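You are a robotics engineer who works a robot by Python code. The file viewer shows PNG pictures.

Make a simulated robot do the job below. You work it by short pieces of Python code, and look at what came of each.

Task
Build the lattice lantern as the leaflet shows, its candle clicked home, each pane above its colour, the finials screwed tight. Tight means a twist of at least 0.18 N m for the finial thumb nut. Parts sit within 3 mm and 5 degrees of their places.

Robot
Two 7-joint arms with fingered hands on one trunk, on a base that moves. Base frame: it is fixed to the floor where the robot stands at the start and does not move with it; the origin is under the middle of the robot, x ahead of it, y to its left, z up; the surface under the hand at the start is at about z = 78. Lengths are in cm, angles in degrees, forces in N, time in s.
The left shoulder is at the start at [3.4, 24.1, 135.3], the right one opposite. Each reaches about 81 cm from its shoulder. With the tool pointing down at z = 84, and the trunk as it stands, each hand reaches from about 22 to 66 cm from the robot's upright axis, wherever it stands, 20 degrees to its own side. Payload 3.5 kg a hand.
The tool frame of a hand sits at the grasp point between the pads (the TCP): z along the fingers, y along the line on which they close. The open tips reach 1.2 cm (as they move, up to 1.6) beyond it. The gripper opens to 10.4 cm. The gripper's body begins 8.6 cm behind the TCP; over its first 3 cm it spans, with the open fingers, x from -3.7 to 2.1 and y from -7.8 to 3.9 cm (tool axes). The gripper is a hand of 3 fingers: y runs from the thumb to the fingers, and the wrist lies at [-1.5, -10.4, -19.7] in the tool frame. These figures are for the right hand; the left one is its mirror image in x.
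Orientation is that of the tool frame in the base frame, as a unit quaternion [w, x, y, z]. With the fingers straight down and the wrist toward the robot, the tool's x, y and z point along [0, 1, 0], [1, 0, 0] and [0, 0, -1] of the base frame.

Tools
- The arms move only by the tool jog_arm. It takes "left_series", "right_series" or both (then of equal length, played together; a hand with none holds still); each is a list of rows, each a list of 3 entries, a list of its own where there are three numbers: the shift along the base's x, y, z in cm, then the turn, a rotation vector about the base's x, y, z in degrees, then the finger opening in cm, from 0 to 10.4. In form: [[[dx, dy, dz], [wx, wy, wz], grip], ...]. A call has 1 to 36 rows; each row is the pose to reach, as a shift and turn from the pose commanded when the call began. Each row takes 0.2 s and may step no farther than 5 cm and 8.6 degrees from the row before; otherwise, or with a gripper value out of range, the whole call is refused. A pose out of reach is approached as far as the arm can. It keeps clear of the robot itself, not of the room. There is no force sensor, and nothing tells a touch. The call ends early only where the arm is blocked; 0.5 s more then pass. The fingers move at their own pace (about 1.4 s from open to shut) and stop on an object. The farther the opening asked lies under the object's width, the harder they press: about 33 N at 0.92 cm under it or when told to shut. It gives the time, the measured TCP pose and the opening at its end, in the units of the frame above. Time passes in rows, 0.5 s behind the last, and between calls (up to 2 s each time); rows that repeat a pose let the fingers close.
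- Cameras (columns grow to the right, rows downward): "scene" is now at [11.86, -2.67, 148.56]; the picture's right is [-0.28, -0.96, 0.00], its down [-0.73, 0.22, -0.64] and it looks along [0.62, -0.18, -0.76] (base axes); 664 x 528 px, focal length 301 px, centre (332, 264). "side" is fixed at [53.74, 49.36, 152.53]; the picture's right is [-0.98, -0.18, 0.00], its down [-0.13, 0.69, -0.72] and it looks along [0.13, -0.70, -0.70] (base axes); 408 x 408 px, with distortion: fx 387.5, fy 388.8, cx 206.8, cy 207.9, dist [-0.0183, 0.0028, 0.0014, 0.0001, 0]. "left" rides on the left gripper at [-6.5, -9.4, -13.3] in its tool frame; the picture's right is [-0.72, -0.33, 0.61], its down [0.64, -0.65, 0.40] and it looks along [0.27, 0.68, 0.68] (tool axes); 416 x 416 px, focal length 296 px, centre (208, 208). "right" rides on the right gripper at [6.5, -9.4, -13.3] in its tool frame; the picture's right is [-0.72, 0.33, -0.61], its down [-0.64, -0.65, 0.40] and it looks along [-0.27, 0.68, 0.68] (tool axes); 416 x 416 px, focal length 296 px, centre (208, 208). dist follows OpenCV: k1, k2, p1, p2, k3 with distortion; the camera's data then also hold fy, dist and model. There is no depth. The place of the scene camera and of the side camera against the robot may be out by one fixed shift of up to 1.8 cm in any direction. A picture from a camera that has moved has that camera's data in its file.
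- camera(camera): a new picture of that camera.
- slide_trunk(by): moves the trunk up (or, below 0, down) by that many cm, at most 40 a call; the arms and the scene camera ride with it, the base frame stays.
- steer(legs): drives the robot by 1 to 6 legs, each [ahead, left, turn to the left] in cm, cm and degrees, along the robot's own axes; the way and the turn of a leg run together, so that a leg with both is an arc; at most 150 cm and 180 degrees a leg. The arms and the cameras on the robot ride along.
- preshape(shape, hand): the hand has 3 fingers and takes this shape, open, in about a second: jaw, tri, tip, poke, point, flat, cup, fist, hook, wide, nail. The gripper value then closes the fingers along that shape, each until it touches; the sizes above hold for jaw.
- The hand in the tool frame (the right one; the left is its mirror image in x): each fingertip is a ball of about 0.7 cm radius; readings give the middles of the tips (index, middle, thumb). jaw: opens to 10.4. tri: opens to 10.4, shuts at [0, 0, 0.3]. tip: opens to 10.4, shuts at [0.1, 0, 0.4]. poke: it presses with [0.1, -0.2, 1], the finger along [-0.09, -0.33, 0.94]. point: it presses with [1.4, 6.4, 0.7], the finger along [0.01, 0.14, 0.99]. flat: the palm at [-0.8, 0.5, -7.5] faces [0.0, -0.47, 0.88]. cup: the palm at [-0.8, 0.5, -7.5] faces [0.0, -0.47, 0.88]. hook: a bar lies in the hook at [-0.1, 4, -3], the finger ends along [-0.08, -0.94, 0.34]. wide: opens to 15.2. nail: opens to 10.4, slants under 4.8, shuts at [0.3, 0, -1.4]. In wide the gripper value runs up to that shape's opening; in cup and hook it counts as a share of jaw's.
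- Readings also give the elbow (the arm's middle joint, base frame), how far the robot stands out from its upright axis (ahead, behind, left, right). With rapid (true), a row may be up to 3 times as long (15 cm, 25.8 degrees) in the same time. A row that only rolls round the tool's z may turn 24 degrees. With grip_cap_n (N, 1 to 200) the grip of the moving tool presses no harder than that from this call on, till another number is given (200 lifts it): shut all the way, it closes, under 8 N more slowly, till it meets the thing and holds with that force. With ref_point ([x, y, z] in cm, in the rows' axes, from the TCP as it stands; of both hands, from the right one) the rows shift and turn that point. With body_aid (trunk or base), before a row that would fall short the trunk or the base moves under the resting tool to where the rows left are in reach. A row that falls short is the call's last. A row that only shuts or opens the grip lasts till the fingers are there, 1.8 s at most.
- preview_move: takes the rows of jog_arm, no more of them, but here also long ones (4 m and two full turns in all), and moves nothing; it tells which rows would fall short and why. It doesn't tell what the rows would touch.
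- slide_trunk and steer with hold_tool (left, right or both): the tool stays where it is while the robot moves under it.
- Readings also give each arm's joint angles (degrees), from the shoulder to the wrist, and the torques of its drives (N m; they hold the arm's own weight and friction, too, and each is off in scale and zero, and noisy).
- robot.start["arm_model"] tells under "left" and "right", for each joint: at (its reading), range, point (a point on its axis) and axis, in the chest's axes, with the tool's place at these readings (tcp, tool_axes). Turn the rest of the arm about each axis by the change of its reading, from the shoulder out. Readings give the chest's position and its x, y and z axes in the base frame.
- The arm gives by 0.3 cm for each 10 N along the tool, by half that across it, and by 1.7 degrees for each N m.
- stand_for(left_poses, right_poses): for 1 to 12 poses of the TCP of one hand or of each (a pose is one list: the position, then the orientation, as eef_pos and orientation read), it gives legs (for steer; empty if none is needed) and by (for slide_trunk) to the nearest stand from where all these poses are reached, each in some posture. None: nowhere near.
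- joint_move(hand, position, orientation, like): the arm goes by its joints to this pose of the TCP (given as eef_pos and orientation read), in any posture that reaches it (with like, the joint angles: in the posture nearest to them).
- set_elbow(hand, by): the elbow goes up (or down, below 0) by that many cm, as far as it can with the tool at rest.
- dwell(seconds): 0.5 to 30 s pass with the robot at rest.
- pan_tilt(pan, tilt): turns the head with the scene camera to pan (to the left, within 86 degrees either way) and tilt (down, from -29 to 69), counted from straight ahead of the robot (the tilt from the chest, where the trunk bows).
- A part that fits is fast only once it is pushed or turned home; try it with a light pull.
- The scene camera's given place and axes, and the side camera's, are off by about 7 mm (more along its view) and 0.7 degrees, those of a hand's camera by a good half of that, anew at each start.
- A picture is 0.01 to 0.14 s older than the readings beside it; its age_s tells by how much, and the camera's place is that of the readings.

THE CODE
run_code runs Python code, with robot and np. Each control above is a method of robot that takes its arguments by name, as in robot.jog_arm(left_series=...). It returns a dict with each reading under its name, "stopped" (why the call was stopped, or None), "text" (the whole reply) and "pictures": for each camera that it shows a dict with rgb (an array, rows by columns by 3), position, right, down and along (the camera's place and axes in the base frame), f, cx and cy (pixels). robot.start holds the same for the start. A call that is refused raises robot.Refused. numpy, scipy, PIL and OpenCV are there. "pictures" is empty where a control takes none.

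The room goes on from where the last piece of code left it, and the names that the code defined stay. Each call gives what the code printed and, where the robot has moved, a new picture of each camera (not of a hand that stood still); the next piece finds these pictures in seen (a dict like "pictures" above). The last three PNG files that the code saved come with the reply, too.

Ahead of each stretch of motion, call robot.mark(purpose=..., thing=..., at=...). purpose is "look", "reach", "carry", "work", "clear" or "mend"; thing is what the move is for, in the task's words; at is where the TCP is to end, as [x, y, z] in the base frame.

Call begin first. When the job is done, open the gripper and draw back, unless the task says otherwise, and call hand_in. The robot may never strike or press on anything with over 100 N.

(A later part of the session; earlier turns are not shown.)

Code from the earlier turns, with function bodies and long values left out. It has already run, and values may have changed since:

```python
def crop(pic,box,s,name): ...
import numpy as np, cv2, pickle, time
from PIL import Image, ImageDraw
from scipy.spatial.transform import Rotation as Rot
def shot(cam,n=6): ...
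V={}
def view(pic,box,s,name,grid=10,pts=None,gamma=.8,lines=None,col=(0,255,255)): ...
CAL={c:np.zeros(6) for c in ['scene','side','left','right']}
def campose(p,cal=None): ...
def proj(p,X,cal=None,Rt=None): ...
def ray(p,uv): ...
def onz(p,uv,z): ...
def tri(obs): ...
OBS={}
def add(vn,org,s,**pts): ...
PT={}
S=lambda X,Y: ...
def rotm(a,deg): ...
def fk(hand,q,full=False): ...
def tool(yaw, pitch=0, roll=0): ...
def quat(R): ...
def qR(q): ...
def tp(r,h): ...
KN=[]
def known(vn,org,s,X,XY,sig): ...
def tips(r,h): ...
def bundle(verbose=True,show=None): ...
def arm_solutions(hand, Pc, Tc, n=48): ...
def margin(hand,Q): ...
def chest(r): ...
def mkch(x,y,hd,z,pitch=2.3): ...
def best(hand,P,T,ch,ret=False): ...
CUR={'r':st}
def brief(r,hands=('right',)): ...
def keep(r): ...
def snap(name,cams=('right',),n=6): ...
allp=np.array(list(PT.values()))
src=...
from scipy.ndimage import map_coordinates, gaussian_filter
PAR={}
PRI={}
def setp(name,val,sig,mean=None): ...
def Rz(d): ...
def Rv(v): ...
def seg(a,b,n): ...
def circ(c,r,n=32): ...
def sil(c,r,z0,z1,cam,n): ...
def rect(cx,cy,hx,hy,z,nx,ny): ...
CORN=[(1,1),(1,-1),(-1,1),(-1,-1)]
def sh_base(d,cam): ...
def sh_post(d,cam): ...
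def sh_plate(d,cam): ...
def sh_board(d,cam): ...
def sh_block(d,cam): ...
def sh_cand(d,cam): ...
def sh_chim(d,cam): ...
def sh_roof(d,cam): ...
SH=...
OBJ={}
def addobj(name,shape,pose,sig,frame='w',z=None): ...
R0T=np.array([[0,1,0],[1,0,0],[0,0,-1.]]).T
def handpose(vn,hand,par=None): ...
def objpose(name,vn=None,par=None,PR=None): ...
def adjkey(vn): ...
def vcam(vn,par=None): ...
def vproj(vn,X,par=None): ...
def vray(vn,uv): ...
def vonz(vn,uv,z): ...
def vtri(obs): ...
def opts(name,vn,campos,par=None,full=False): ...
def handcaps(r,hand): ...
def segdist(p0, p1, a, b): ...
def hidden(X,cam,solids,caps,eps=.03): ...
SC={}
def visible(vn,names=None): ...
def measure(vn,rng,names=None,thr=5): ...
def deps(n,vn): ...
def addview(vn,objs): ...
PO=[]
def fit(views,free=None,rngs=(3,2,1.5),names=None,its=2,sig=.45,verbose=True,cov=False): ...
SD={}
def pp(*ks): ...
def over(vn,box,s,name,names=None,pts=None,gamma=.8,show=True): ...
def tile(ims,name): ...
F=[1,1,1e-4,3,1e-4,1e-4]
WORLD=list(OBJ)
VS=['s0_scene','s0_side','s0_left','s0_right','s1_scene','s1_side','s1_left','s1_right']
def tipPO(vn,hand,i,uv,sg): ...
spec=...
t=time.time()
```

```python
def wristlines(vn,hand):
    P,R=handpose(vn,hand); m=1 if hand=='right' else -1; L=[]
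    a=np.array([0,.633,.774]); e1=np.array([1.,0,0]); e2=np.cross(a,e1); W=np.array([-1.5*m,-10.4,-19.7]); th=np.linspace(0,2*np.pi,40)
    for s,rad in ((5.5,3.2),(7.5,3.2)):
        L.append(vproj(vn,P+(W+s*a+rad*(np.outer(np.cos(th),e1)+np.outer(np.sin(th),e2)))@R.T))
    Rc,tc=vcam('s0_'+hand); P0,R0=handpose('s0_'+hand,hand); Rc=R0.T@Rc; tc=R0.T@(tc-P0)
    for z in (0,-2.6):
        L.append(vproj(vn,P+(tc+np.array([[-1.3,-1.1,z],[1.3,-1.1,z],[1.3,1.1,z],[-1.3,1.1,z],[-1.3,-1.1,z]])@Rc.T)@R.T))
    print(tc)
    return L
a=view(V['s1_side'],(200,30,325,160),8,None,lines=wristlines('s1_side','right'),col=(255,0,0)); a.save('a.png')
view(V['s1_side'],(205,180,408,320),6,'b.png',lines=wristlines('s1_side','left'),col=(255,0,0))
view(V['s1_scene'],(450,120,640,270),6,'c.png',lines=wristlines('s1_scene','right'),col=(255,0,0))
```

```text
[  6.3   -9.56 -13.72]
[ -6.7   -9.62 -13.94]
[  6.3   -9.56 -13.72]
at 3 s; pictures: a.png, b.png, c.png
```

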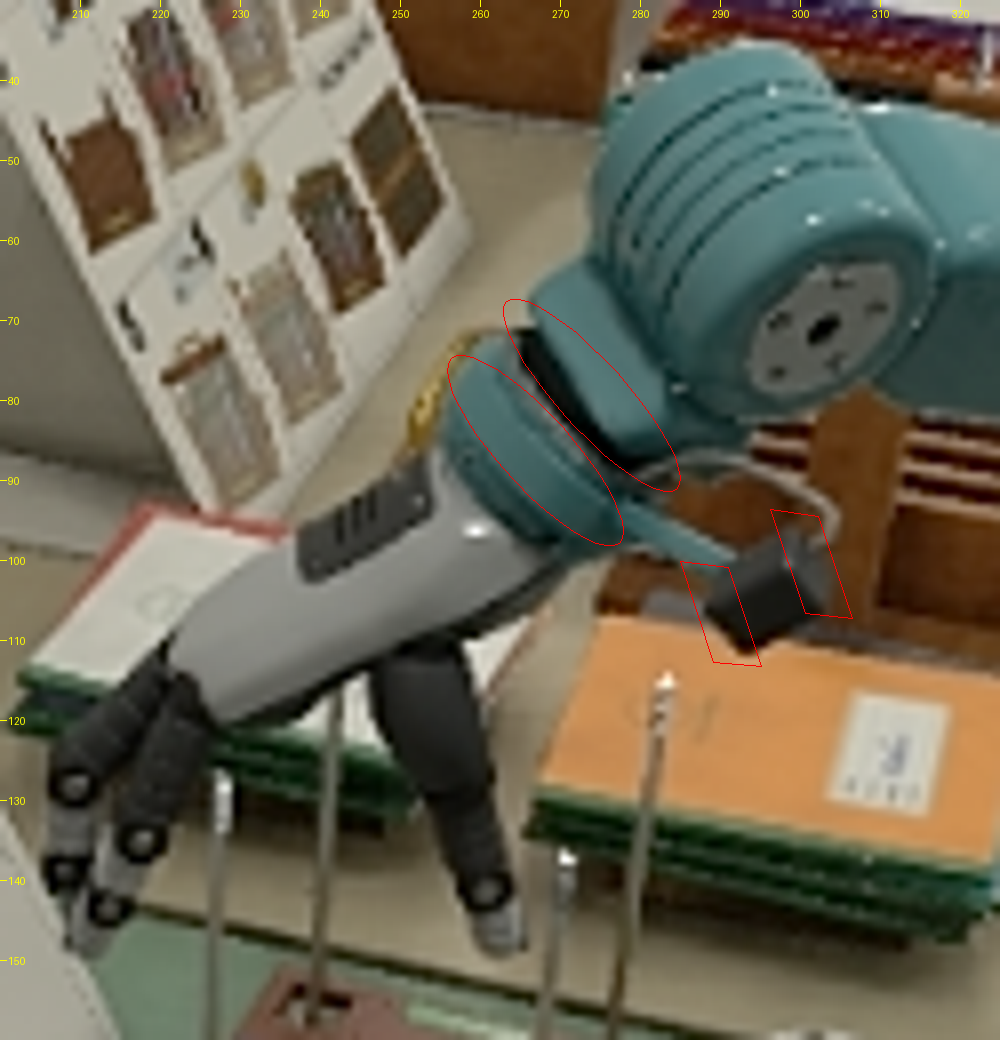

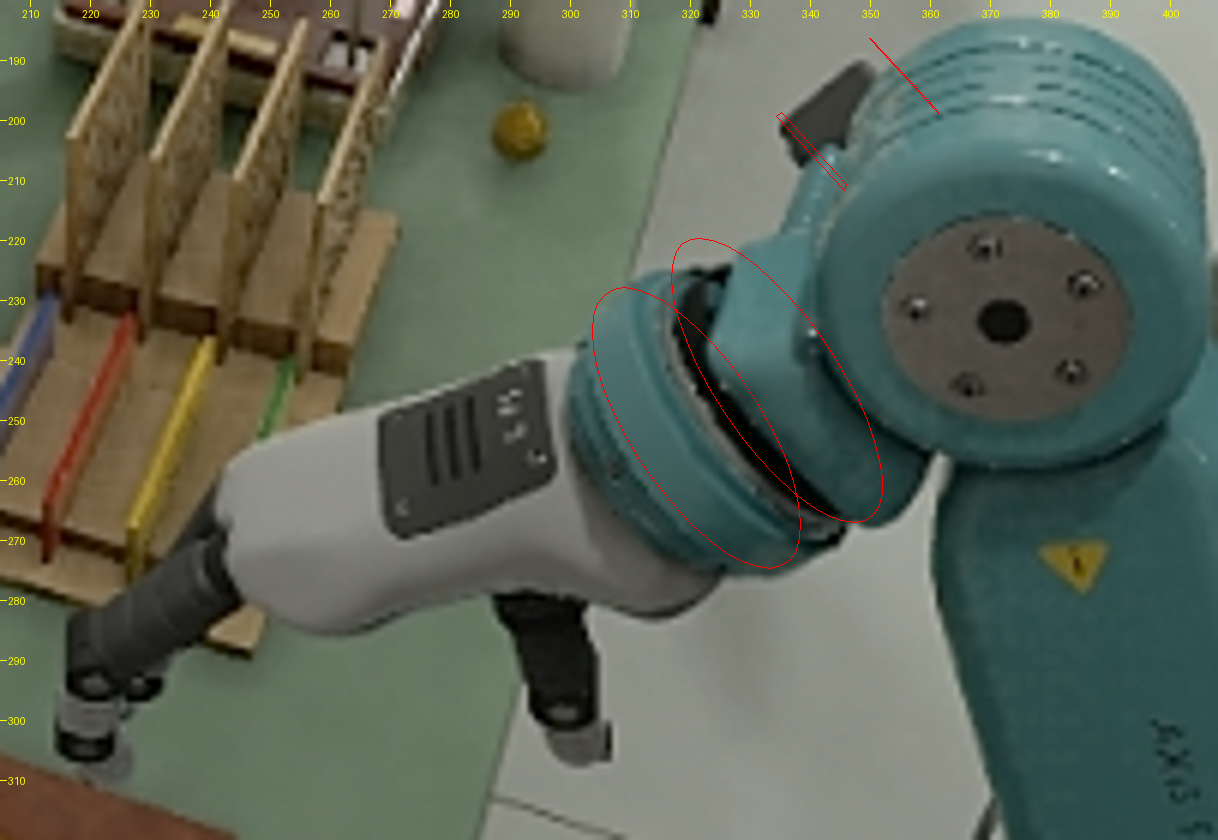

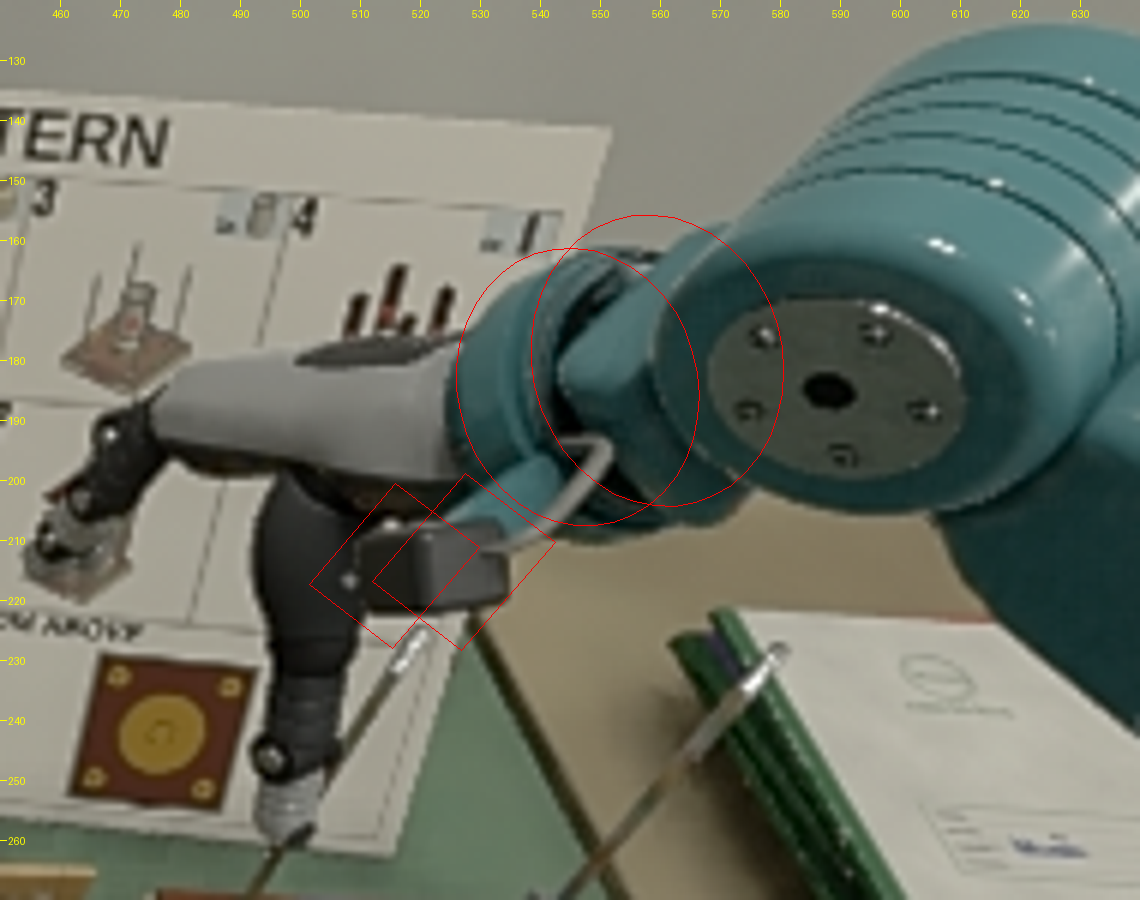

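```python
src=r'''
from scipy.spatial.transform import Slerp
CMD={}; GRIP={'left':10.4,'right':10.4}
def sync(*hands):
    for h in hands: CMD[h]=tp(CUR['r'],h)
def W(P,R=None,g=None,v=20,b=3): return dict(P=np.array(P,float),R=R,g=g,v=v,b=b)
def path(hand,wps,acc=45,wmax=36,start=None,g0=None):
    P0,R0=start or CMD[hand]; g=GRIP[hand] if g0 is None else g0
    K=[np.r_[P0,0,0,0,g]]; vs=[];bs=[]; Rl=R0; Rs=[R0]
    for w in wps:
        Rl=Rl if w['R'] is None else w['R']; g=g if w['g'] is None else w['g']; Rs.append(Rl)
        K.append(np.r_[w['P'],len(K),0,0,g]); vs.append(w['v']); bs.append(w['b'])
    K=np.array(K); n=len(wps); sl=Slerp(np.arange(n+1),Rot.from_matrix(Rs))
    Ls=np.maximum(np.linalg.norm(np.diff(K[:,:3],axis=0),axis=1),1e-6)
    D=[];Vv=[]
    fr=[0]+[min(bs[i]/Ls[i],.5) for i in range(n-1)]+[0]; fo=[0]+[min(bs[i]/Ls[i+1],.5) for i in range(n-1)]+[0]
    for i in range(n):
        a=K[i]+(K[i+1]-K[i])*fo[i]; b=K[i+1]-(K[i+1]-K[i])*fr[i+1]
        for t in np.linspace(0,1,60): D.append(a+(b-a)*t); Vv.append(vs[i])
        if i<n-1:
            c=K[i+1]+(K[i+2]-K[i+1])*fo[i+1]
            for t in np.linspace(0,1,30): D.append((1-t)**2*b+2*t*(1-t)*K[i+1]+t*t*c); Vv.append(vs[i]*(1-t)+vs[i+1]*t)
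    D=np.array(D);Vv=np.array(Vv); RR=sl(np.clip(D[:,3],0,n))
    dl=np.linalg.norm(np.diff(D[:,:3],axis=0),axis=1); da=np.degrees((RR[1:]*RR[:-1].inv()).magnitude())
    ds=np.maximum(np.maximum(dl,da*Vv[1:]/wmax),1e-7); v=Vv.copy(); v[0]=min(v[0],2); v[-1]=min(v[-1],1.5)
    for i in range(1,len(v)): v[i]=min(v[i],np.sqrt(v[i-1]**2+2*acc*ds[i-1]))
    for i in range(len(v)-2,-1,-1): v[i]=min(v[i],np.sqrt(v[i+1]**2+2*acc*ds[i]))
    T=np.r_[0,np.cumsum(ds/((v[1:]+v[:-1])/2))]; N=max(1,int(np.ceil(T[-1]/.2))); out=[]
    for t in np.arange(1,N+1)/N*T[-1]:
        d=np.array([np.interp(t,T,D[:,j]) for j in range(7)]); out.append((d[:3],sl(np.clip(d[3],0,n)).as_matrix(),d[6]))
    return out
def rows(hand,ps):
    P0,R0=CMD[hand]
    return [[[round(float(x),4) for x in P-P0],[round(float(x),4) for x in np.degrees(Rot.from_matrix(R@R0.T).as_rotvec())],round(float(np.clip(g,0,GMAX[hand])),3)] for P,R,g in ps]
GMAX={'left':10.4,'right':10.4}
def pad(d):
    n=max(len(v) for v in d.values()); return {h:v+[v[-1]]*(n-len(v)) for h,v in d.items()}
def prev(**d):
    d=pad(d); r=robot.preview_move(**{h+'_series':rows(h,ps[:36]) for h,ps in d.items()}); print(len(list(d.values())[0]),'rows:',r['text']); return r
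def run(cap=None,quiet=False,kw=None,**d):
    d=pad(d); n=len(list(d.values())[0])
    for i in range(0,n,36):
        a={h+'_series':rows(h,ps[i:i+36]) for h,ps in d.items()}
        if cap: a['grip_cap_n']=cap
        r=keep(robot.jog_arm(**a,**(kw or {})))
        for h,ps in d.items(): P,R,g=ps[i:i+36][-1]; CMD[h]=(P,R); GRIP[h]=g
        if r['stopped']: print('STOPPED',r['text']); break
    if not quiet:
        brief(r,tuple(d))
        for h in d:
            P,R=tp(r,h); print('  err',h,P-CMD[h][0],np.degrees(Rot.from_matrix(R@CMD[h][1].T).as_rotvec()))
    return r
def hold(hand,g,n=1): return [(CMD[hand][0],CMD[hand][1],g)]*n
def fineR(vn):
    p=V[vn]; h=p['cam']; Rc=np.array([p['right'],p['down'],p['along']]).T
    return Rc
def look(name,objs,cams=('right','scene','side'),n=6):
    snap(name,cams,n); out=[]
    for c in cams: addview(name+'_'+c,objs); out.append(name+'_'+c)
    return out
'''
open('movelib.py','w').write(src); exec(src)
sync('left','right')
cx,cy=PAR['cand'][:2]; Rc=tool(-19)
Pg=np.array([cx,cy,80.6])+Rc@np.array([.2,0,0])
pr=path('right',[W(Pg+[0,0,17],Rc,6.2,b=6),W(Pg+[0,0,6.5],Rc,6.2,v=14)])
pl=path('left',[W([43,36,107],tool(25),b=8),W([30,53,104],tool(40))])
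prev(right=pr,left=pl)
print(best('left',[30,53,104],tool(40),chest(CUR['r']),True))
```

```text
13 rows: left hand would fall short: row 1, 2, 3, 4, 5, 6, 7, 8, 9, 10, 11, 12, 13 (row 1: the arm would meet the robot's body; short by 1.1 cm and 1.0 degrees; the last pose is in reach with the trunk moved by 15.0 cm; with body_aid the robot looks for a place from which the rows are in reach)
left fingertips at the last pose, as now bent (base frame): [[34.8, 56.2, 103.5], [33.8, 57.6, 103.4], [25.4, 49.2, 103.7]]
right fingertips at the last pose, as now bent (base frame): [[75.7, -15.3, 86.8], [75.2, -16.9, 86.7], [64.4, -12.0, 86.8]]
(np.float64(-12.926757324172286), array([  -3.47,   15.87,   48.16,  156.93,   26.99, -121.6 ,   12.41]))
at 3 s; pictures: scene, side
```

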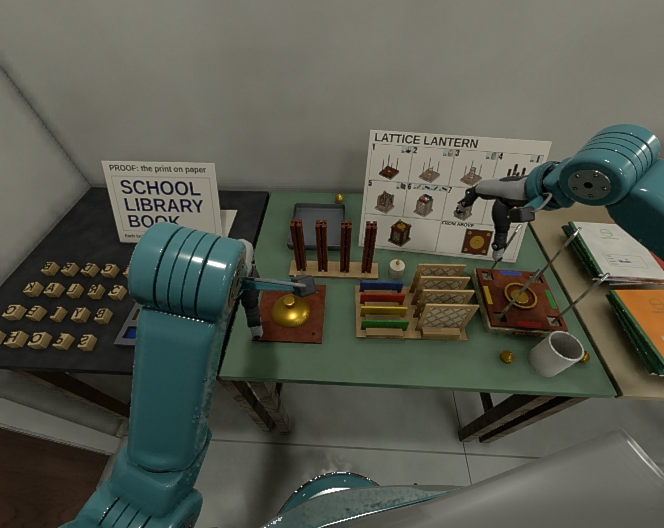

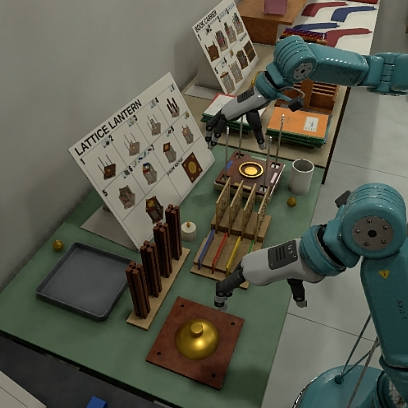

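```python
for P_,R_ in [([48,56,102],tool(20,15)),([46,56,100],tool(10,20)),([44,60,100],tool(20,10))]:
    print(best('left',P_,R_,chest(CUR['r']),True))
pl=path('left',[W([55,30,101.5],tool(10,10),b=8,v=22),W([46,58,100],tool(15,20),v=22)])
prev(right=pr,left=pl)
```

```text
(np.float64(14.096465097033843), array([  6.71,  18.31,  28.45, 129.9 ,  23.49, -86.51,  -0.49]))
(np.float64(15.18670253883181), array([ -4.13,  18.8 ,  35.31, 128.81,  39.68, -73.69, -11.97]))
(np.float64(18.18014189532431), array([  1.59,  22.96,  36.5 , 125.82,  32.46, -86.98,  -3.94]))
12 rows: every row is in reach
left fingertips at the last pose, as now bent (base frame): [[51.5, 58.8, 101.5], [51.2, 60.5, 101.5], [40.7, 56.6, 97.6]]
right fingertips at the last pose, as now bent (base frame): [[75.7, -15.3, 86.8], [75.2, -16.9, 86.7], [64.4, -12.0, 86.8]]
at 3 s; pictures: scene, side
```

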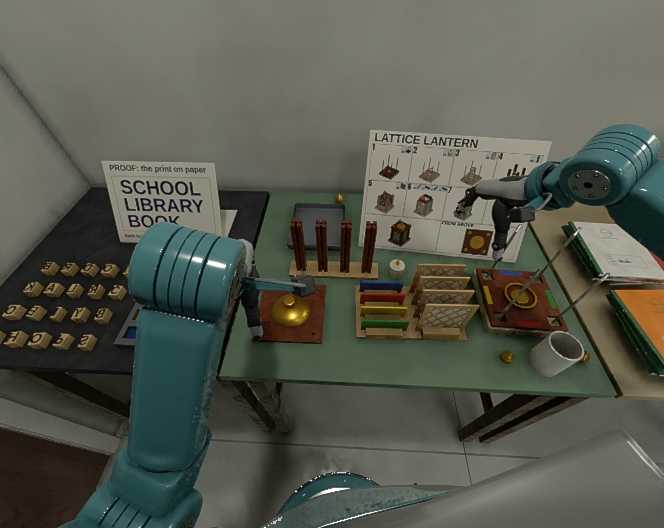

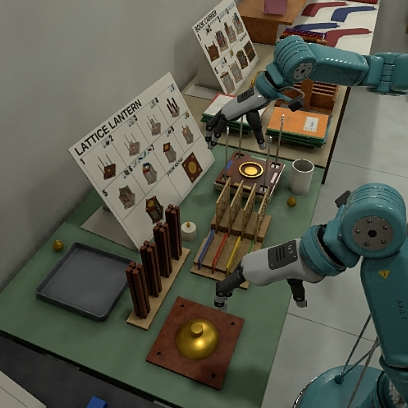

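```python
src=r'''
def hand_model(hand,g,f=None):
    m=1 if hand=='right' else -1
    if f is None: f=np.array([[m*.6,g/2+.7,.35],[-m*1.1,g/2+.7,.4],[0,-g/2-.75,.25]])
    M=lambda v:np.array([m*v[0],v[1],v[2]],float); C=[]
    for i,kx in ((0,1.0),(1,-1.4)):
        tip=f[i]; kn=M([kx,2.9,-7.2]); pip=np.array([(tip[0]+m*kx)/2,3.2+tip[1]*.53,-3.2-tip[1]*.15]); dip=np.array([tip[0],tip[1]+1.1-.1*tip[1],tip[2]-1.7])
        C+=[('fing',tip,dip,.72),('fing',dip,pip,.9),('fing',pip,kn,1.0)]
    tb=M([.6,-3.2,-9.0]); mid=(tb+f[2])/2
    C+=[('thumb',f[2],mid,.85),('thumb',mid,tb,1.6)]
    for x in (-2.0,.4): C.append(('palm',M([x,2.2,-8.4]),M([x,-5.5,-12.9]),1.7))
    C+=[('flange',M([-1.5,-6.0,-14.3]),M([-1.5,-10.4,-19.7]),3.25),('wrist',M([-4.5,-10.4,-19.7]),M([1.5,-10.4,-19.7]),4.0),('cam',M([6.5,-9.9,-14]),M([6.9,-10.9,-15]),1.4),('brk',M([6.3,-10,-14.5]),M([1,-7,-15]),.6)]
    pts=[];rad=[];nm=[]
    for n,a,b,r in C:
        k=max(2,int(np.linalg.norm(b-a)/.5)); pts+=list(np.linspace(a,b,k)); rad+=[r]*k; nm+=[n]*k
    return np.array(pts),np.array(rad),nm
def sdf(X,R,t,s):
    Y=(X-t)@R
    if s[0]=='b': q=np.abs(Y-np.array(s[1]))-np.array(s[2])
    else: q=np.c_[np.linalg.norm(Y[:,:2]-np.array(s[1]),axis=1)-s[2],np.abs(Y[:,2]-(s[3]+s[4])/2)-(s[4]-s[3])/2]
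    return np.linalg.norm(np.maximum(q,0),axis=1)+np.minimum(q.max(1),0)
def solids(names,PR=None):
    o=[]
    for n in names:
        R,t=objpose(n,PR=PR); s=OBJ[n]['shape']; o+=[(n,R,t,x) for x in SH[s](PAR['d_'+s],np.array([50.,0,50]))[1]]
    return o
EXTRA=[]
def clear(hand,ps,names,held=None,top=6):
    S=solids(names)+EXTRA; res={}; P0,R0=CMD[hand]; ps=[(P0,R0,GRIP[hand])]+list(ps); ch=chest(CUR['r'])
    for k in range(1,len(ps)):
        for u in (.5,1):
            P=ps[k-1][0]*(1-u)+ps[k][0]*u; R=ps[k][1] if u==1 else Rot.from_matrix([ps[k-1][1],ps[k][1]]).mean().as_matrix(); g=max(ps[max(0,k-2)][2],ps[k][2])
            X,rad,nm=hand_model(hand,g); X=P+X@R.T
            if held:
                Ro,to=objpose(held,PR=(P,R)); s=OBJ[held]['shape']; E=np.vstack([e[0] for e in SH[s](PAR['d_'+s],np.array([50.,0,50]))[0]])@Ro.T+to
                X=np.vstack([X,E]); rad=np.r_[rad,np.zeros(len(E))]; nm=nm+['held']*len(E)
            nm=np.array(nm); ish=nm=='held'
            for n,Rs,ts,s in S:
                d=sdf(X,Rs,ts,s)-rad
                for msk,tag in ((~ish,''),(ish,'*')):
                    if msk.any():
                        i=np.where(msk)[0][d[msk].argmin()]
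                        if d[i]<res.get(n+tag,(99,))[0]: res[n+tag]=(round(float(d[i]),2),str(nm[i]),k)
    print('clear:',sorted(res.items(),key=lambda a:a[1][0])[:top])
'''
open('clearlib.py','w').write(src); exec(src)
tl_,tr_,br_=PT['lfTL'],PT['lfTR'],PT['leafR']; e1=(tl_-tr_)/np.linalg.norm(tl_-tr_); e2=tr_-br_; e2-=e1*(e1@e2); Hh=np.linalg.norm(e2); e2/=Hh; e3=np.cross(e1,e2)
EXTRA[:]=[('leaflet',np.c_[e1,e2,e3],(tl_+br_)/2,('b',[0,0,0],[np.linalg.norm(tl_-tr_)/2,Hh/2,.3])),
 ('table',Rz(-10.4),np.array([0,0,0.]),('b',[74,0,76.7],[30.8,150,1.55])),('wall',Rz(-10.4),np.zeros(3),('b',[114.6,0,150],[10,200,150])),
 ('books',Rz(-10.4),np.zeros(3),('b',[68,-59,80],[22,10,2.6])),('tray',Rz(-10.8),np.array([89.6,3.8,78.2]),('b',[0,0,.8],[8.8,8,.8]))]
NOW=list(WORLD)
clear('right',pr+path('right',[W(Pg,Rc,6.2)],start=pr[-1][:2],g0=6.2),NOW); clear('left',pl,NOW,top=3)
robot.mark(purpose='reach',thing='candle',at=Pg.round(1).tolist())
r=run(right=pr,left=pl)
vs=look('c1',NOW); VS+=vs
over('c1_right',(0,0,416,416),3,'a.png')
```

```text
clear: [('blkP', (0.54, 'thumb', 16)), ('cand', (1.05, 'thumb', 16)), ('rack', (1.2, 'thumb', 16)), ('table', (1.23, 'fing', 16)), ('pB', (1.7, 'thumb', 16)), ('L4', (2.09, 'palm', 16))]
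clear: [('P4', (18.58, 'fing', 1)), ('roof', (18.95, 'fing', 1)), ('P3', (20.41, 'fing', 1))]
t=6.4 stopped=None 
 right P=[ 69.99 -13.83  87.09] yaw=-19.06 zaxis=[0.005, 0.003, -1.0] w=6.37 tips=[[0.59, 3.83, 0.33], [-1.09, 3.86, 0.38], [-0.06, -3.9, 0.27]]
  q=[32.1, 29.7, -31.1, 89.0, 8.7, -76.5, 54.9] tau=[10.74, 4.31, 3.81, 4.58, -0.59, 0.4, -0.19] elbow=[35.55, -26.12, 104.6]
 left P=[45.9  58.17 99.7 ] yaw=15.06 zaxis=[0.325, 0.091, -0.941] w=10.37 tips=[[-0.56, 5.81, 0.27], [1.05, 5.89, 0.51], [-0.03, -5.93, 0.21]]
  q=[-18.4, 39.6, 28.9, 127.3, 37.0, -57.0, 13.9] tau=[4.4, 7.05, 3.8, 4.04, -0.34, 0.7, 0.29] elbow=[3.16, 52.17, 105.6]
 robot=[11.0, 8.26, 8.3] chest=[13.87, 8.66, 127.56]
  err right [-0.06  0.05 -0.01] [ 0.2  -0.28 -0.06]
  err left [-0.1   0.17 -0.3 ] [0.1  0.3  0.13]
at 6 s; pictures: scene, right, left, side, a.png
```

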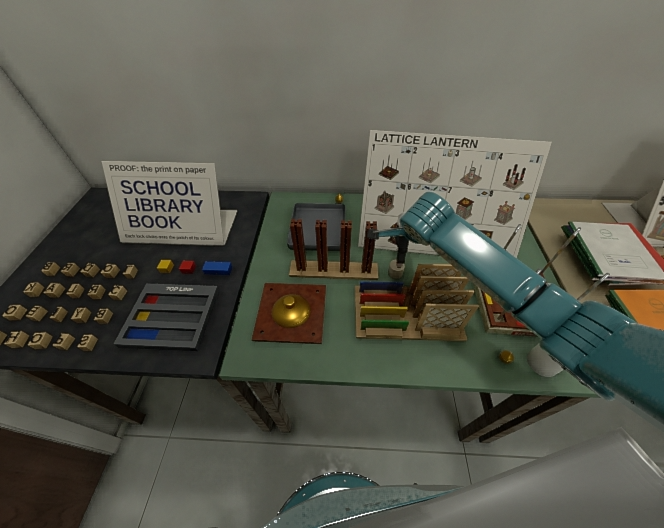

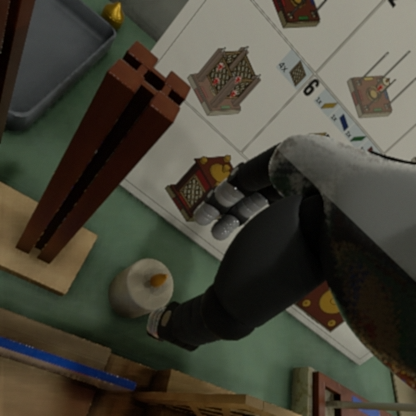

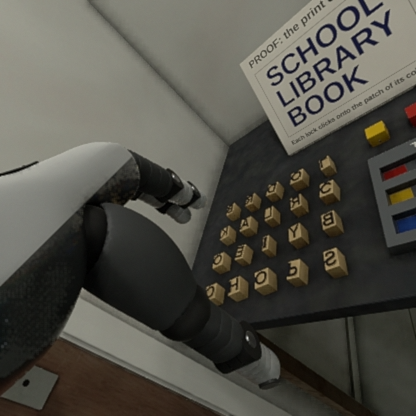

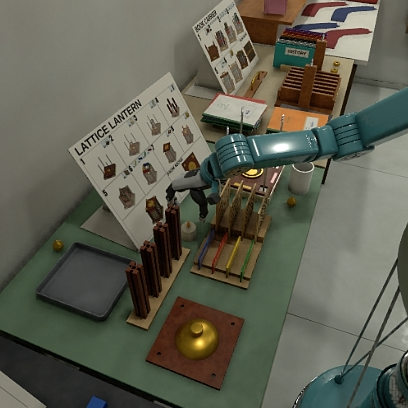

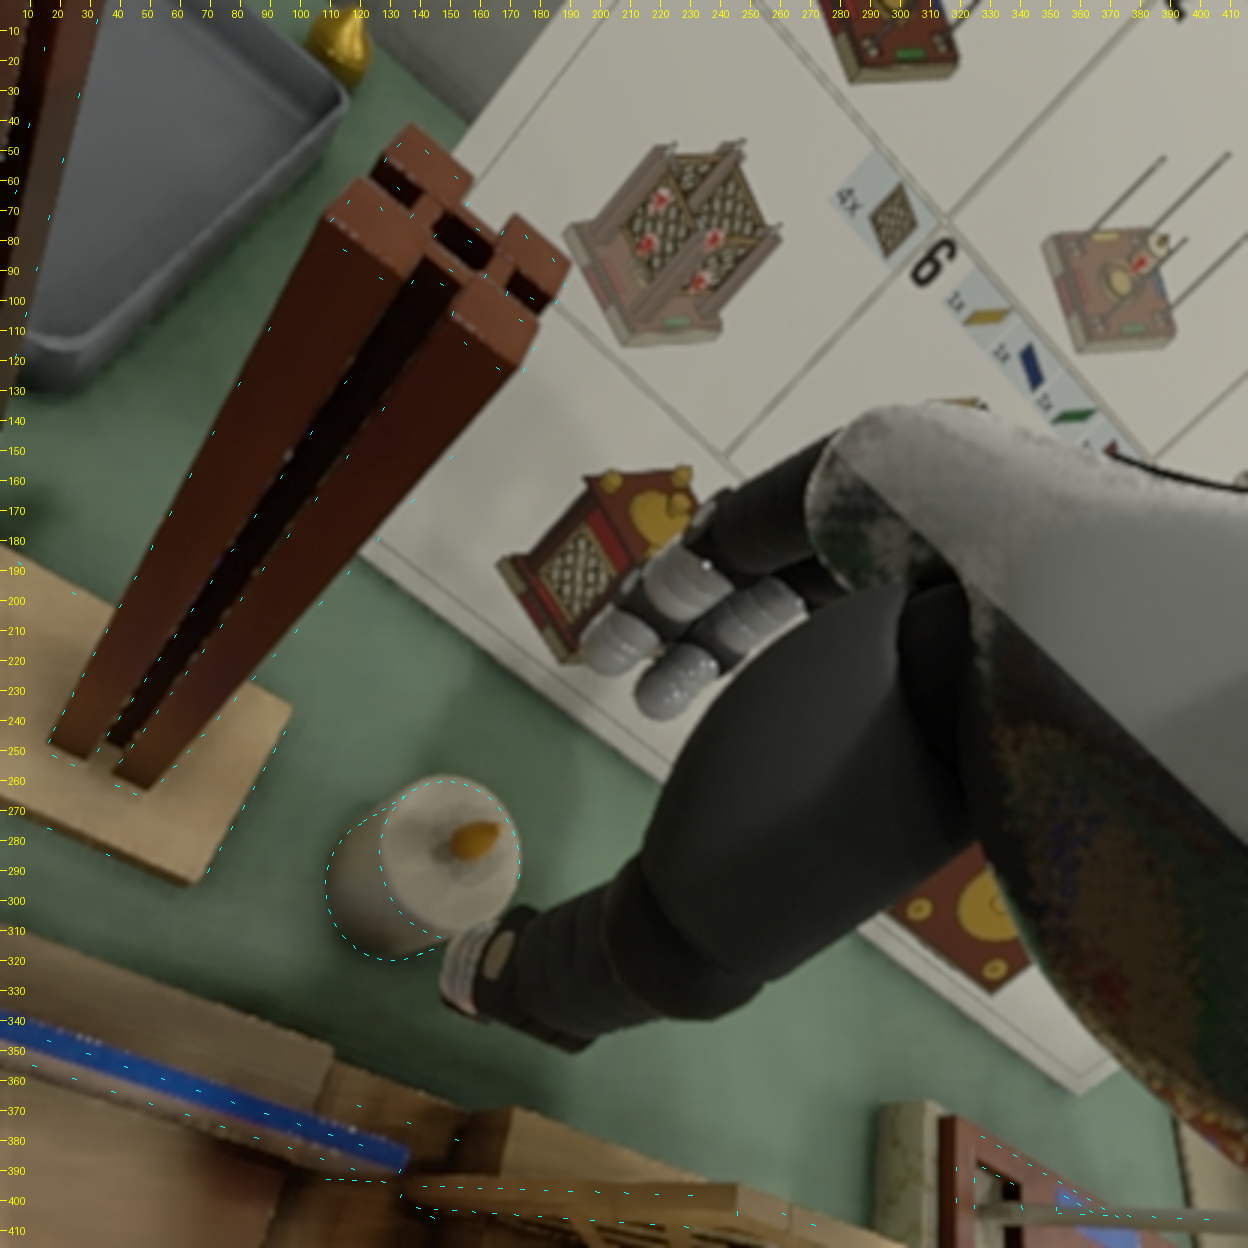

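```python
for vn in ['s0_right','s1_right','c1_right']:
    p=V[vn]; P,R=tp(p['r'],'right'); Rc_,tc=campose(p,np.zeros(6))
    print(vn,p['age_s'],R.T@(tc-P),np.degrees(Rot.from_matrix(R.T@Rc_).as_rotvec()))
p=r['pictures']['right']; print(p['position'],V['c1_right']['position'],p['along'],V['c1_right']['along'])
fit(['c1_right'],free=lambda k:k in('cal_right','adj_right_%.2f'%r['time']),rngs=(7,5,3))
pp('cal_right','adj_right_%.2f'%r['time'])
fit(VS,rngs=(3,2,1.5,1.5)); pp(*[k for k in PAR if k.startswith(('cal','adj_r','z','d_p','d_l','d_ca','d_ba','cand','base','P1'))])
over('c1_right',(0,0,416,416),3,'a.png')
```

```text
s0_right 0.098 [  6.54  -9.24 -13.17] [-38.91  47.94 134.36]
s1_right 0.1 [  6.47  -9.48 -13.34] [-38.87  47.99 134.51]
c1_right 0.111 [  6.46  -9.28 -13.26] [-38.83  47.87 134.35]
Traceback (most recent call last):
  File "code20", line 5, in <module>
    p=r['pictures']['right']; print(p['position'],V['c1_right']['position'],p['along'],V['c1_right']['along'])
      ~~~~~~~~~~~~~^^^^^^^^^
KeyError: 'right'
at 6 s; pictures: none, as the robot has not moved
```

```python
print(list(r['pictures']))
print(seen['right']['position'],V['c1_right']['position'],seen['right']['along'].tolist(),V['c1_right']['along'].tolist())
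for vn in ['s0_scene','s1_scene','c1_scene']:
    p=V[vn]; c,C=chest(p['r']); Rc_,tc=campose(p,np.zeros(6)); print(vn,tc,C.T@(tc-c),np.degrees(Rot.from_matrix(C.T@Rc_).as_rotvec()))
for vn in ['s0_left','s1_left']:
    p=V[vn]; P,R=tp(p['r'],'left'); Rc_,tc=campose(p,np.zeros(6))
    print(vn,p['age_s'],R.T@(tc-P),np.degrees(Rot.from_matrix(R.T@Rc_).as_rotvec()))
for vn in ['s0_right','s1_right','c1_right']:
    p=V[vn]; c,C=chest(p['r']); Pf,Tf=fk('right',p['r']['right_joint angles']); P,R=tp(p['r'],'right'); Rc_,tc=campose(p,np.zeros(6))
    print(vn,'read',P,'fk',c+C@Pf,'from cam',tc-R@np.array([6.5,-9.4,-13.3]))
fit(['c1_right'],free=lambda k:k in('cal_right','adj_right_%.2f'%r['time']),rngs=(7,5,3))
pp('cal_right','adj_right_%.2f'%r['time'])
fit(VS,rngs=(3,2,1.5,1.5)); pp(*[k for k in PAR if k.startswith(('cal','adj_r','z','d_p','d_l','d_ca','d_ba','cand','base','P1'))])
over('c1_right',(0,0,416,416),3,'a.png')
```

```text
[]
[ 63.26  -4.74 100.35] [ 63.26  -4.74 100.35] [0.5617, -0.4744, -0.6779] [0.5617, -0.4744, -0.6779]
s0_scene [ 11.86  -2.67 148.56] [ 9.86 -2.71 13.52] [-88.15 118.6  -45.32]
s1_scene [ 24.91   7.64 140.54] [ 9.75 -2.58 13.84] [-86.56 116.97 -46.69]
c1_scene [ 24.94   7.63 140.58] [ 9.75 -2.57 13.83] [-86.58 116.99 -46.68]
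s0_left 0.089 [ -6.34  -9.37 -13.41] [ -38.69  -47.85 -134.28]
s1_left 0.091 [ -6.4   -9.49 -13.2 ] [ -38.78  -48.02 -134.25]
s0_right read [ 44.14 -38.08 109.32] fk [ 44.29 -38.05 109.38] from cam [ 44.3  -38.04 109.19]
s1_right read [ 60.2  -23.11 101.38] fk [ 60.18 -23.2  101.48] from cam [ 60.13 -23.16 101.42]
c1_right read [ 69.99 -13.83  87.09] fk [ 70.05 -13.93  87.1 ] from cam [ 70.09 -13.91  87.05]
{'c1_right': (235, 0.43)}
cal_right [0.411, 0.348, -0.583, 0.034, 0.088, 0.128] +- [0.06, 0.06, 0.05, 0.11, 0.11, 0.11]
adj_right_6.40 [-0.012, -0.008, 0.009, 0.014, -0.017, 0.004] +- [0.05, 0.05, 0.05, 0.1, 0.1, 0.1]
{'s0_scene': (1048, 0.16), 's0_side': (1687, 0.15), 's0_left': (1087, 0.2), 's0_right': (749, 0.15), 's1_scene': (1646, 0.15), 's1_side': (1647, 0.15), 's1_left': (585, 0.16), 's1_right': (627, 0.18), 'c1_right': (252, 0.21), 'c1_scene': (1188, 0.19), 'c1_side': (1296, 0.17)}
cal_scene [-0.624, 0.578, -0.341, -0.53, -0.746, -0.216] +- [0.1, 0.11, 0.1, 0.1, 0.09, 0.09]
cal_side [-0.068, 0.561, -1.234, 0.149, 0.158, -0.181] +- [0.14, 0.11, 0.13, 0.06, 0.08, 0.07]
cal_left [0.036, -0.282, -0.626, -0.182, 0.071, 0.071] +- [0.08, 0.08, 0.08, 0.11, 0.1, 0.1]
cal_right [0.413, 0.201, -0.513, -0.148, 0.28, 0.382] +- [0.06, 0.06, 0.08, 0.09, 0.08, 0.09]
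zt [78.135] +- [0.1]
zr [0.607] +- [0.06]
zp [0.835] +- [0.06]
d_base [5.781, 7.962, 1.266, 7.061, 2.525, 0.544, 3.522, 3.029, 0.813, 1.895, 0.289, 0.262, 17.111, 0.7] +- [0.01, 0.02, 0.01, 0.02, 0.03, 0.01, 0.02, 0.02, 0.03, 0.03, 0.06, 0.01, 0.06, 0.0]
d_post [1.166, 0.24, 0.616, 0.329, 15.916] +- [0.0, 0.0, 0.01, 0.01, 0.04]
d_lat [0.206, 5.109, 10.99] +- [0.0, 0.01, 0.05]
d_pane [0.191, 5.074, 3.937] +- [0.01, 0.01, 0.05]
d_pboard [2.498, 11.482] +- [0.02, 0.02]
d_cand [1.881, 3.323] +- [0.01, 0.06]
base [56.934, -39.613, 81.17, -13.018, 0.0, 0.0] +- [0.07, 0.07, 0.09, 0.1, 0.0, 0.0]
P1 [71.624, -6.589, 0.0, -10.476, -0.037, -0.123] +- [0.07, 0.06, 0.0, 0.33, 0.07, 0.1]
cand [70.072, -14.117, 0.0, 0.0, 0.0, 0.0] +- [0.07, 0.06, 0.0, 0.0, 0.0, 0.0]
adj_right_0.00 [-0.036, 0.002, 0.048, -0.0, 0.023, -0.028] +- [0.04, 0.04, 0.04, 0.07, 0.08, 0.06]
adj_right_3.40 [0.049, 0.019, -0.02, 0.01, -0.024, 0.005] +- [0.03, 0.03, 0.03, 0.07, 0.07, 0.06]
adj_right_6.40 [-0.061, -0.004, -0.036, 0.007, -0.011, -0.004] +- [0.04, 0.04, 0.04, 0.07, 0.08, 0.07]
at 6 s; pictures: a.png
```

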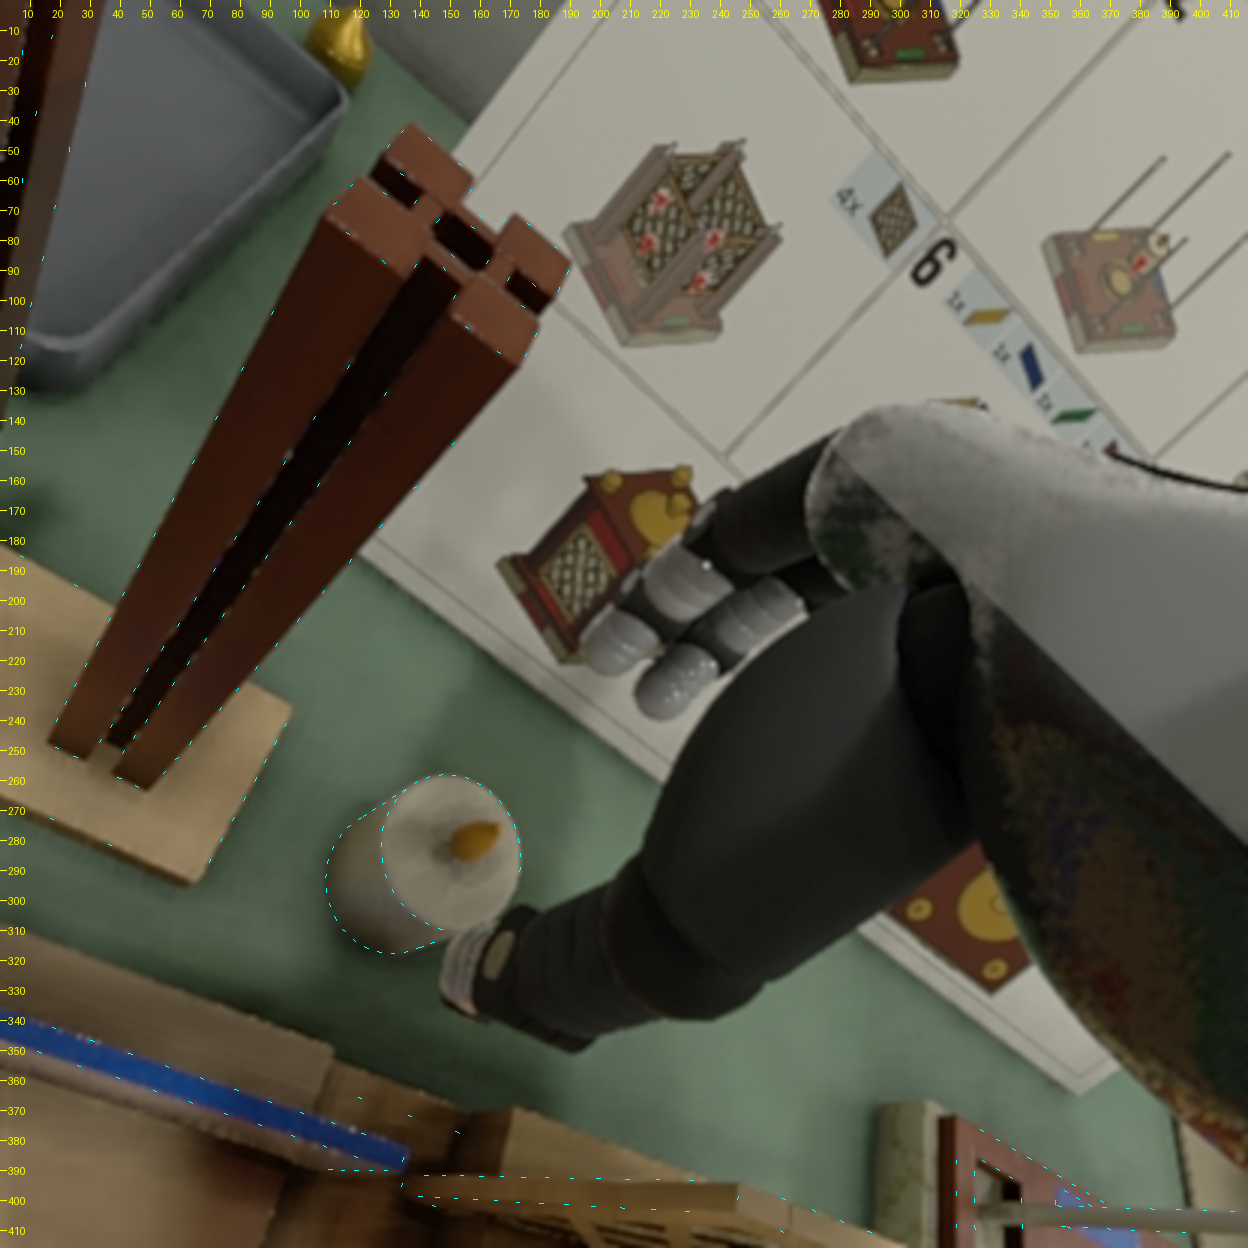

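```python
src=r'''
HE={}
def he_update():
    for h in('left','right'):
        ts=[];Rs=[]
        for vn,p in V.items():
            if p['cam']==h:
                P,R=tp(p['r'],h); Rc_,tc=campose(p,np.zeros(6)); ts.append(R.T@(tc-P)); Rs.append(R.T@Rc_)
        t0=np.array([6.5 if h=='right' else -6.5,-9.4,-13.3])
        HE[h]=((np.sum(ts,0)+5*t0)/(len(ts)+5),Rot.from_matrix(Rs).mean().as_matrix())
def fine_pose(p):
    t0,R0=HE[p['cam']]; Rc_,tc=campose(p,np.zeros(6)); R=Rc_@R0.T; return tc-R@t0,R
def refine_all():
    for vn,p in V.items():
        p['fine']={h:fine_pose(V[k]) for h in('left','right') for k in [vn.rsplit('_',1)[0]+'_'+h] if k in V}
def look(name,objs,cams=('right','scene','side'),n=6):
    snap(name,cams,n); out=[]; refine_all()
    for c in cams: addview(name+'_'+c,objs); out.append(name+'_'+c)
    for h in('left','right'):
        if h in cams:
            P,R=V[name+'_'+h]['fine'][h]; print('fine',h,P,'-cmd',P-CMD[h][0],np.degrees(Rot.from_matrix(R@CMD[h][1].T).as_rotvec()))
    return out
'''
open('finelib.py','w').write(src); exec(src); he_update(); refine_all()
P,R=V['c1_right']['fine']['right']; print(P-CMD['right'][0])
cx,cy=PAR['cand'][:2]; Pg=np.array([cx,cy,80.6])+Rc@np.array([.2,0,0])
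pr=path('right',[W(Pg+[0,0,3],Rc,5.5,v=10,b=1),W(Pg,Rc,5.5,v=7)])
clear('right',pr,NOW)
r=run(right=pr+[(Pg,Rc,0)],cap=30)
vs=look('c2',NOW)
over('c2_right',(80,150,300,370),5,'a.png')
```

```text
[ 0.02 -0.01 -0.04]
clear: [('cand', (0.74, 'thumb', 5)), ('blkP', (0.98, 'thumb', 5)), ('table', (1.23, 'fing', 5)), ('rack', (1.52, 'thumb', 5)), ('pB', (1.81, 'thumb', 3)), ('L4', (2.14, 'palm', 5))]
t=9.3 stopped=None 
 right P=[ 70.17 -13.97  80.64] yaw=-19.06 zaxis=[0.005, 0.003, -1.0] w=2.84 tips=[[0.68, 1.96, 0.39], [-1.09, 1.98, 0.35], [0.01, -2.37, 0.27]]
  q=[30.7, 27.0, -34.1, 77.9, 5.3, -65.3, 57.7] tau=[10.26, 3.83, 3.5, 4.75, -0.53, 0.45, -0.15] elbow=[35.32, -25.01, 103.4]
 robot=[11.0, 8.26, 8.3] chest=[13.83, 8.78, 127.29]
  err right [ 0.03 -0.04  0.04] [ 0.2  -0.28 -0.06]
fine right [ 70.13 -13.89  80.48] -cmd [-0.01  0.04 -0.12] [ 0.21 -0.21 -0.02]
at 9 s; pictures: scene, right, side, a.png
```

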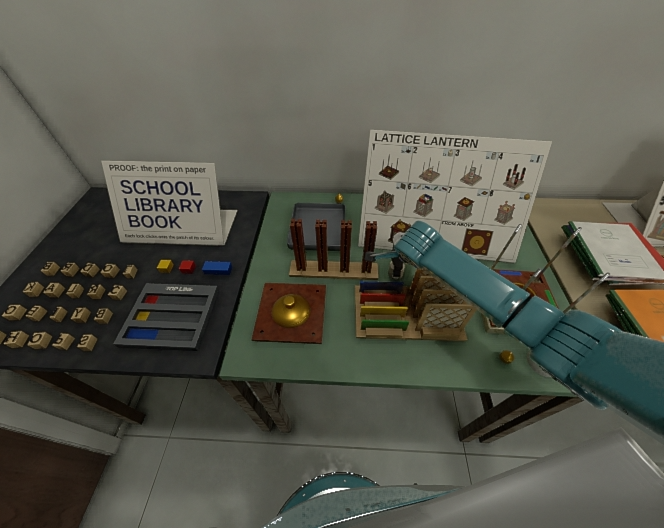

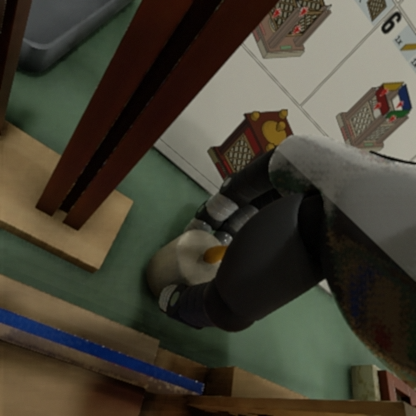

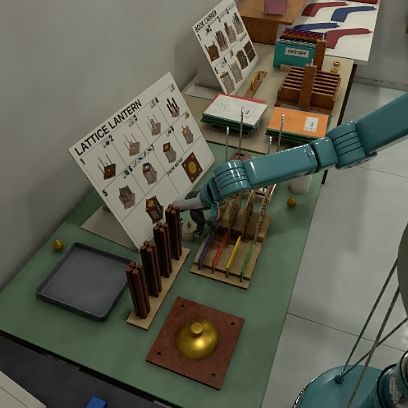

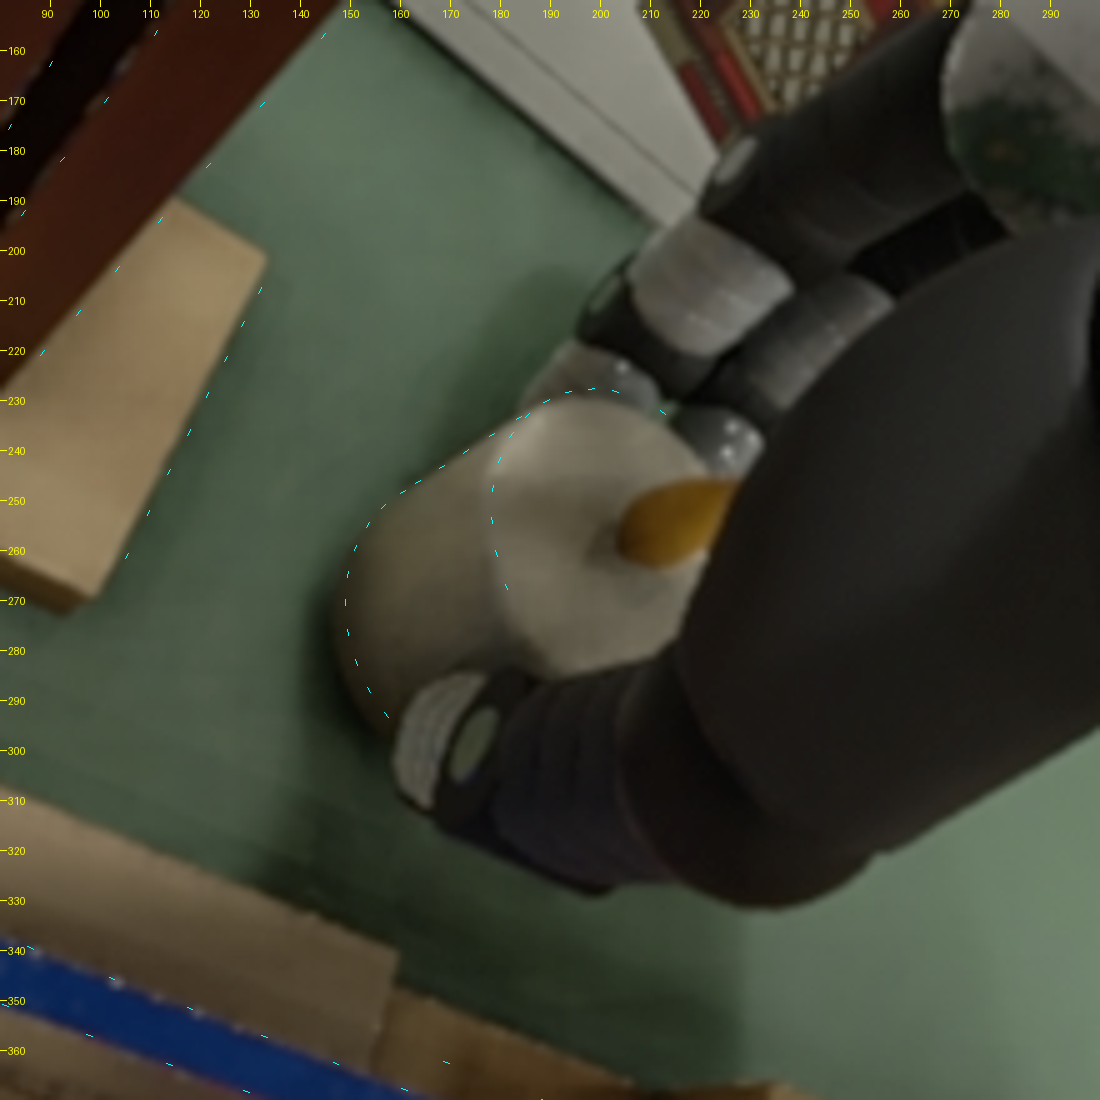

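```python
src=r'''
def inhand(name,vn,hand='right',sig=[.2,.2,.08,2,2,2],gz=None,new=None):
    Ro,to=objpose(name,vn); P,T=handpose(vn,hand); G=T@R0T.T; Rl=G.T@Ro; tl=G.T@(to-P); new=new or name+'h'
    yaw=np.degrees(np.arctan2(Rl[1,0],Rl[0,0])); rv=np.degrees(Rot.from_matrix(Rz(-yaw)@Rl).as_rotvec())
    gz=-tl[2]-.3 if gz is None else gz; tl=tl+Rl@np.array([0,0,gz])
    addobj(new,OBJ[name]['shape'],[*tl,yaw,rv[0],rv[1]],sig,frame=hand); OBJ[new]['gz']=gz
    return new
def tcp_for(held,to,Ro):
    # hand pose that puts the held part at (Ro,to)
    Rl,tl=objpose(held,PR=(np.zeros(3),R0T)); G=Ro@Rl.T
    return to-G@tl,G@R0T
def bpt(x,y,z=0):
    R,t=objpose('base'); return t+R@np.array([x,y,z])
def cur(vs,hand='right'): return handpose(vs[0],hand)
def corrected(vs,P,R,hand='right'):
    # command that should bring the measured hand to (P,R)
    Pm,Rm=cur(vs,hand); Pc,Rc_=CMD[hand]; return Pc+(P-Pm),R@Rm.T@Rc_
'''
open('handlib.py','w').write(src); exec(src)
h=inhand('cand','c2_right',sig=[.3,.3,.08,1e-4,2,2]); NOW.remove('cand')
for vn in vs: SC[vn]=NOW+[h]
fit(['c2_right'],free=lambda k:k==h or k.startswith('adj'),rngs=(4,2.5,1.5)); pp(h,'adj_right_%.2f'%r['time'])
Pt=bpt(0,0,.29+2.35)+Rc@np.array([.2,0,0])
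P0=CMD['right'][0]
pr=path('right',[W([P0[0],P0[1],104],b=8,v=22),W([Pt[0],Pt[1],106],b=5,v=22),W(Pt+[0,0,2.5],v=14)])
clear('right',pr,NOW,held=h); prev(right=pr)
```

```text
{'c2_right': (155, 0.22)}
candh [-0.175, -0.169, -0.318, 19.019, -0.075, 0.592] +- [0.06, 0.03, 0.07, 0.0, 0.82, 1.3]
adj_right_9.30 [0.004, -0.063, 0.035, 0.022, 0.027, 0.065] +- [0.01, 0.01, 0.02, 0.05, 0.07, 0.05]
clear: [('table*', (0.58, 'held', 1)), ('table', (1.84, 'fing', 1)), ('base', (2.14, 'flange', 20)), ('L4', (2.62, 'palm', 1)), ('pboard*', (2.64, 'held', 1)), ('rack*', (3.1, 'held', 1))]
20 rows: every row is in reach
right fingertips at the last pose, as now bent (base frame): [[59.1, -39.5, 85.9], [58.5, -41.2, 85.9], [54.7, -38.7, 86.0]]
at 9 s; pictures: scene, side
```

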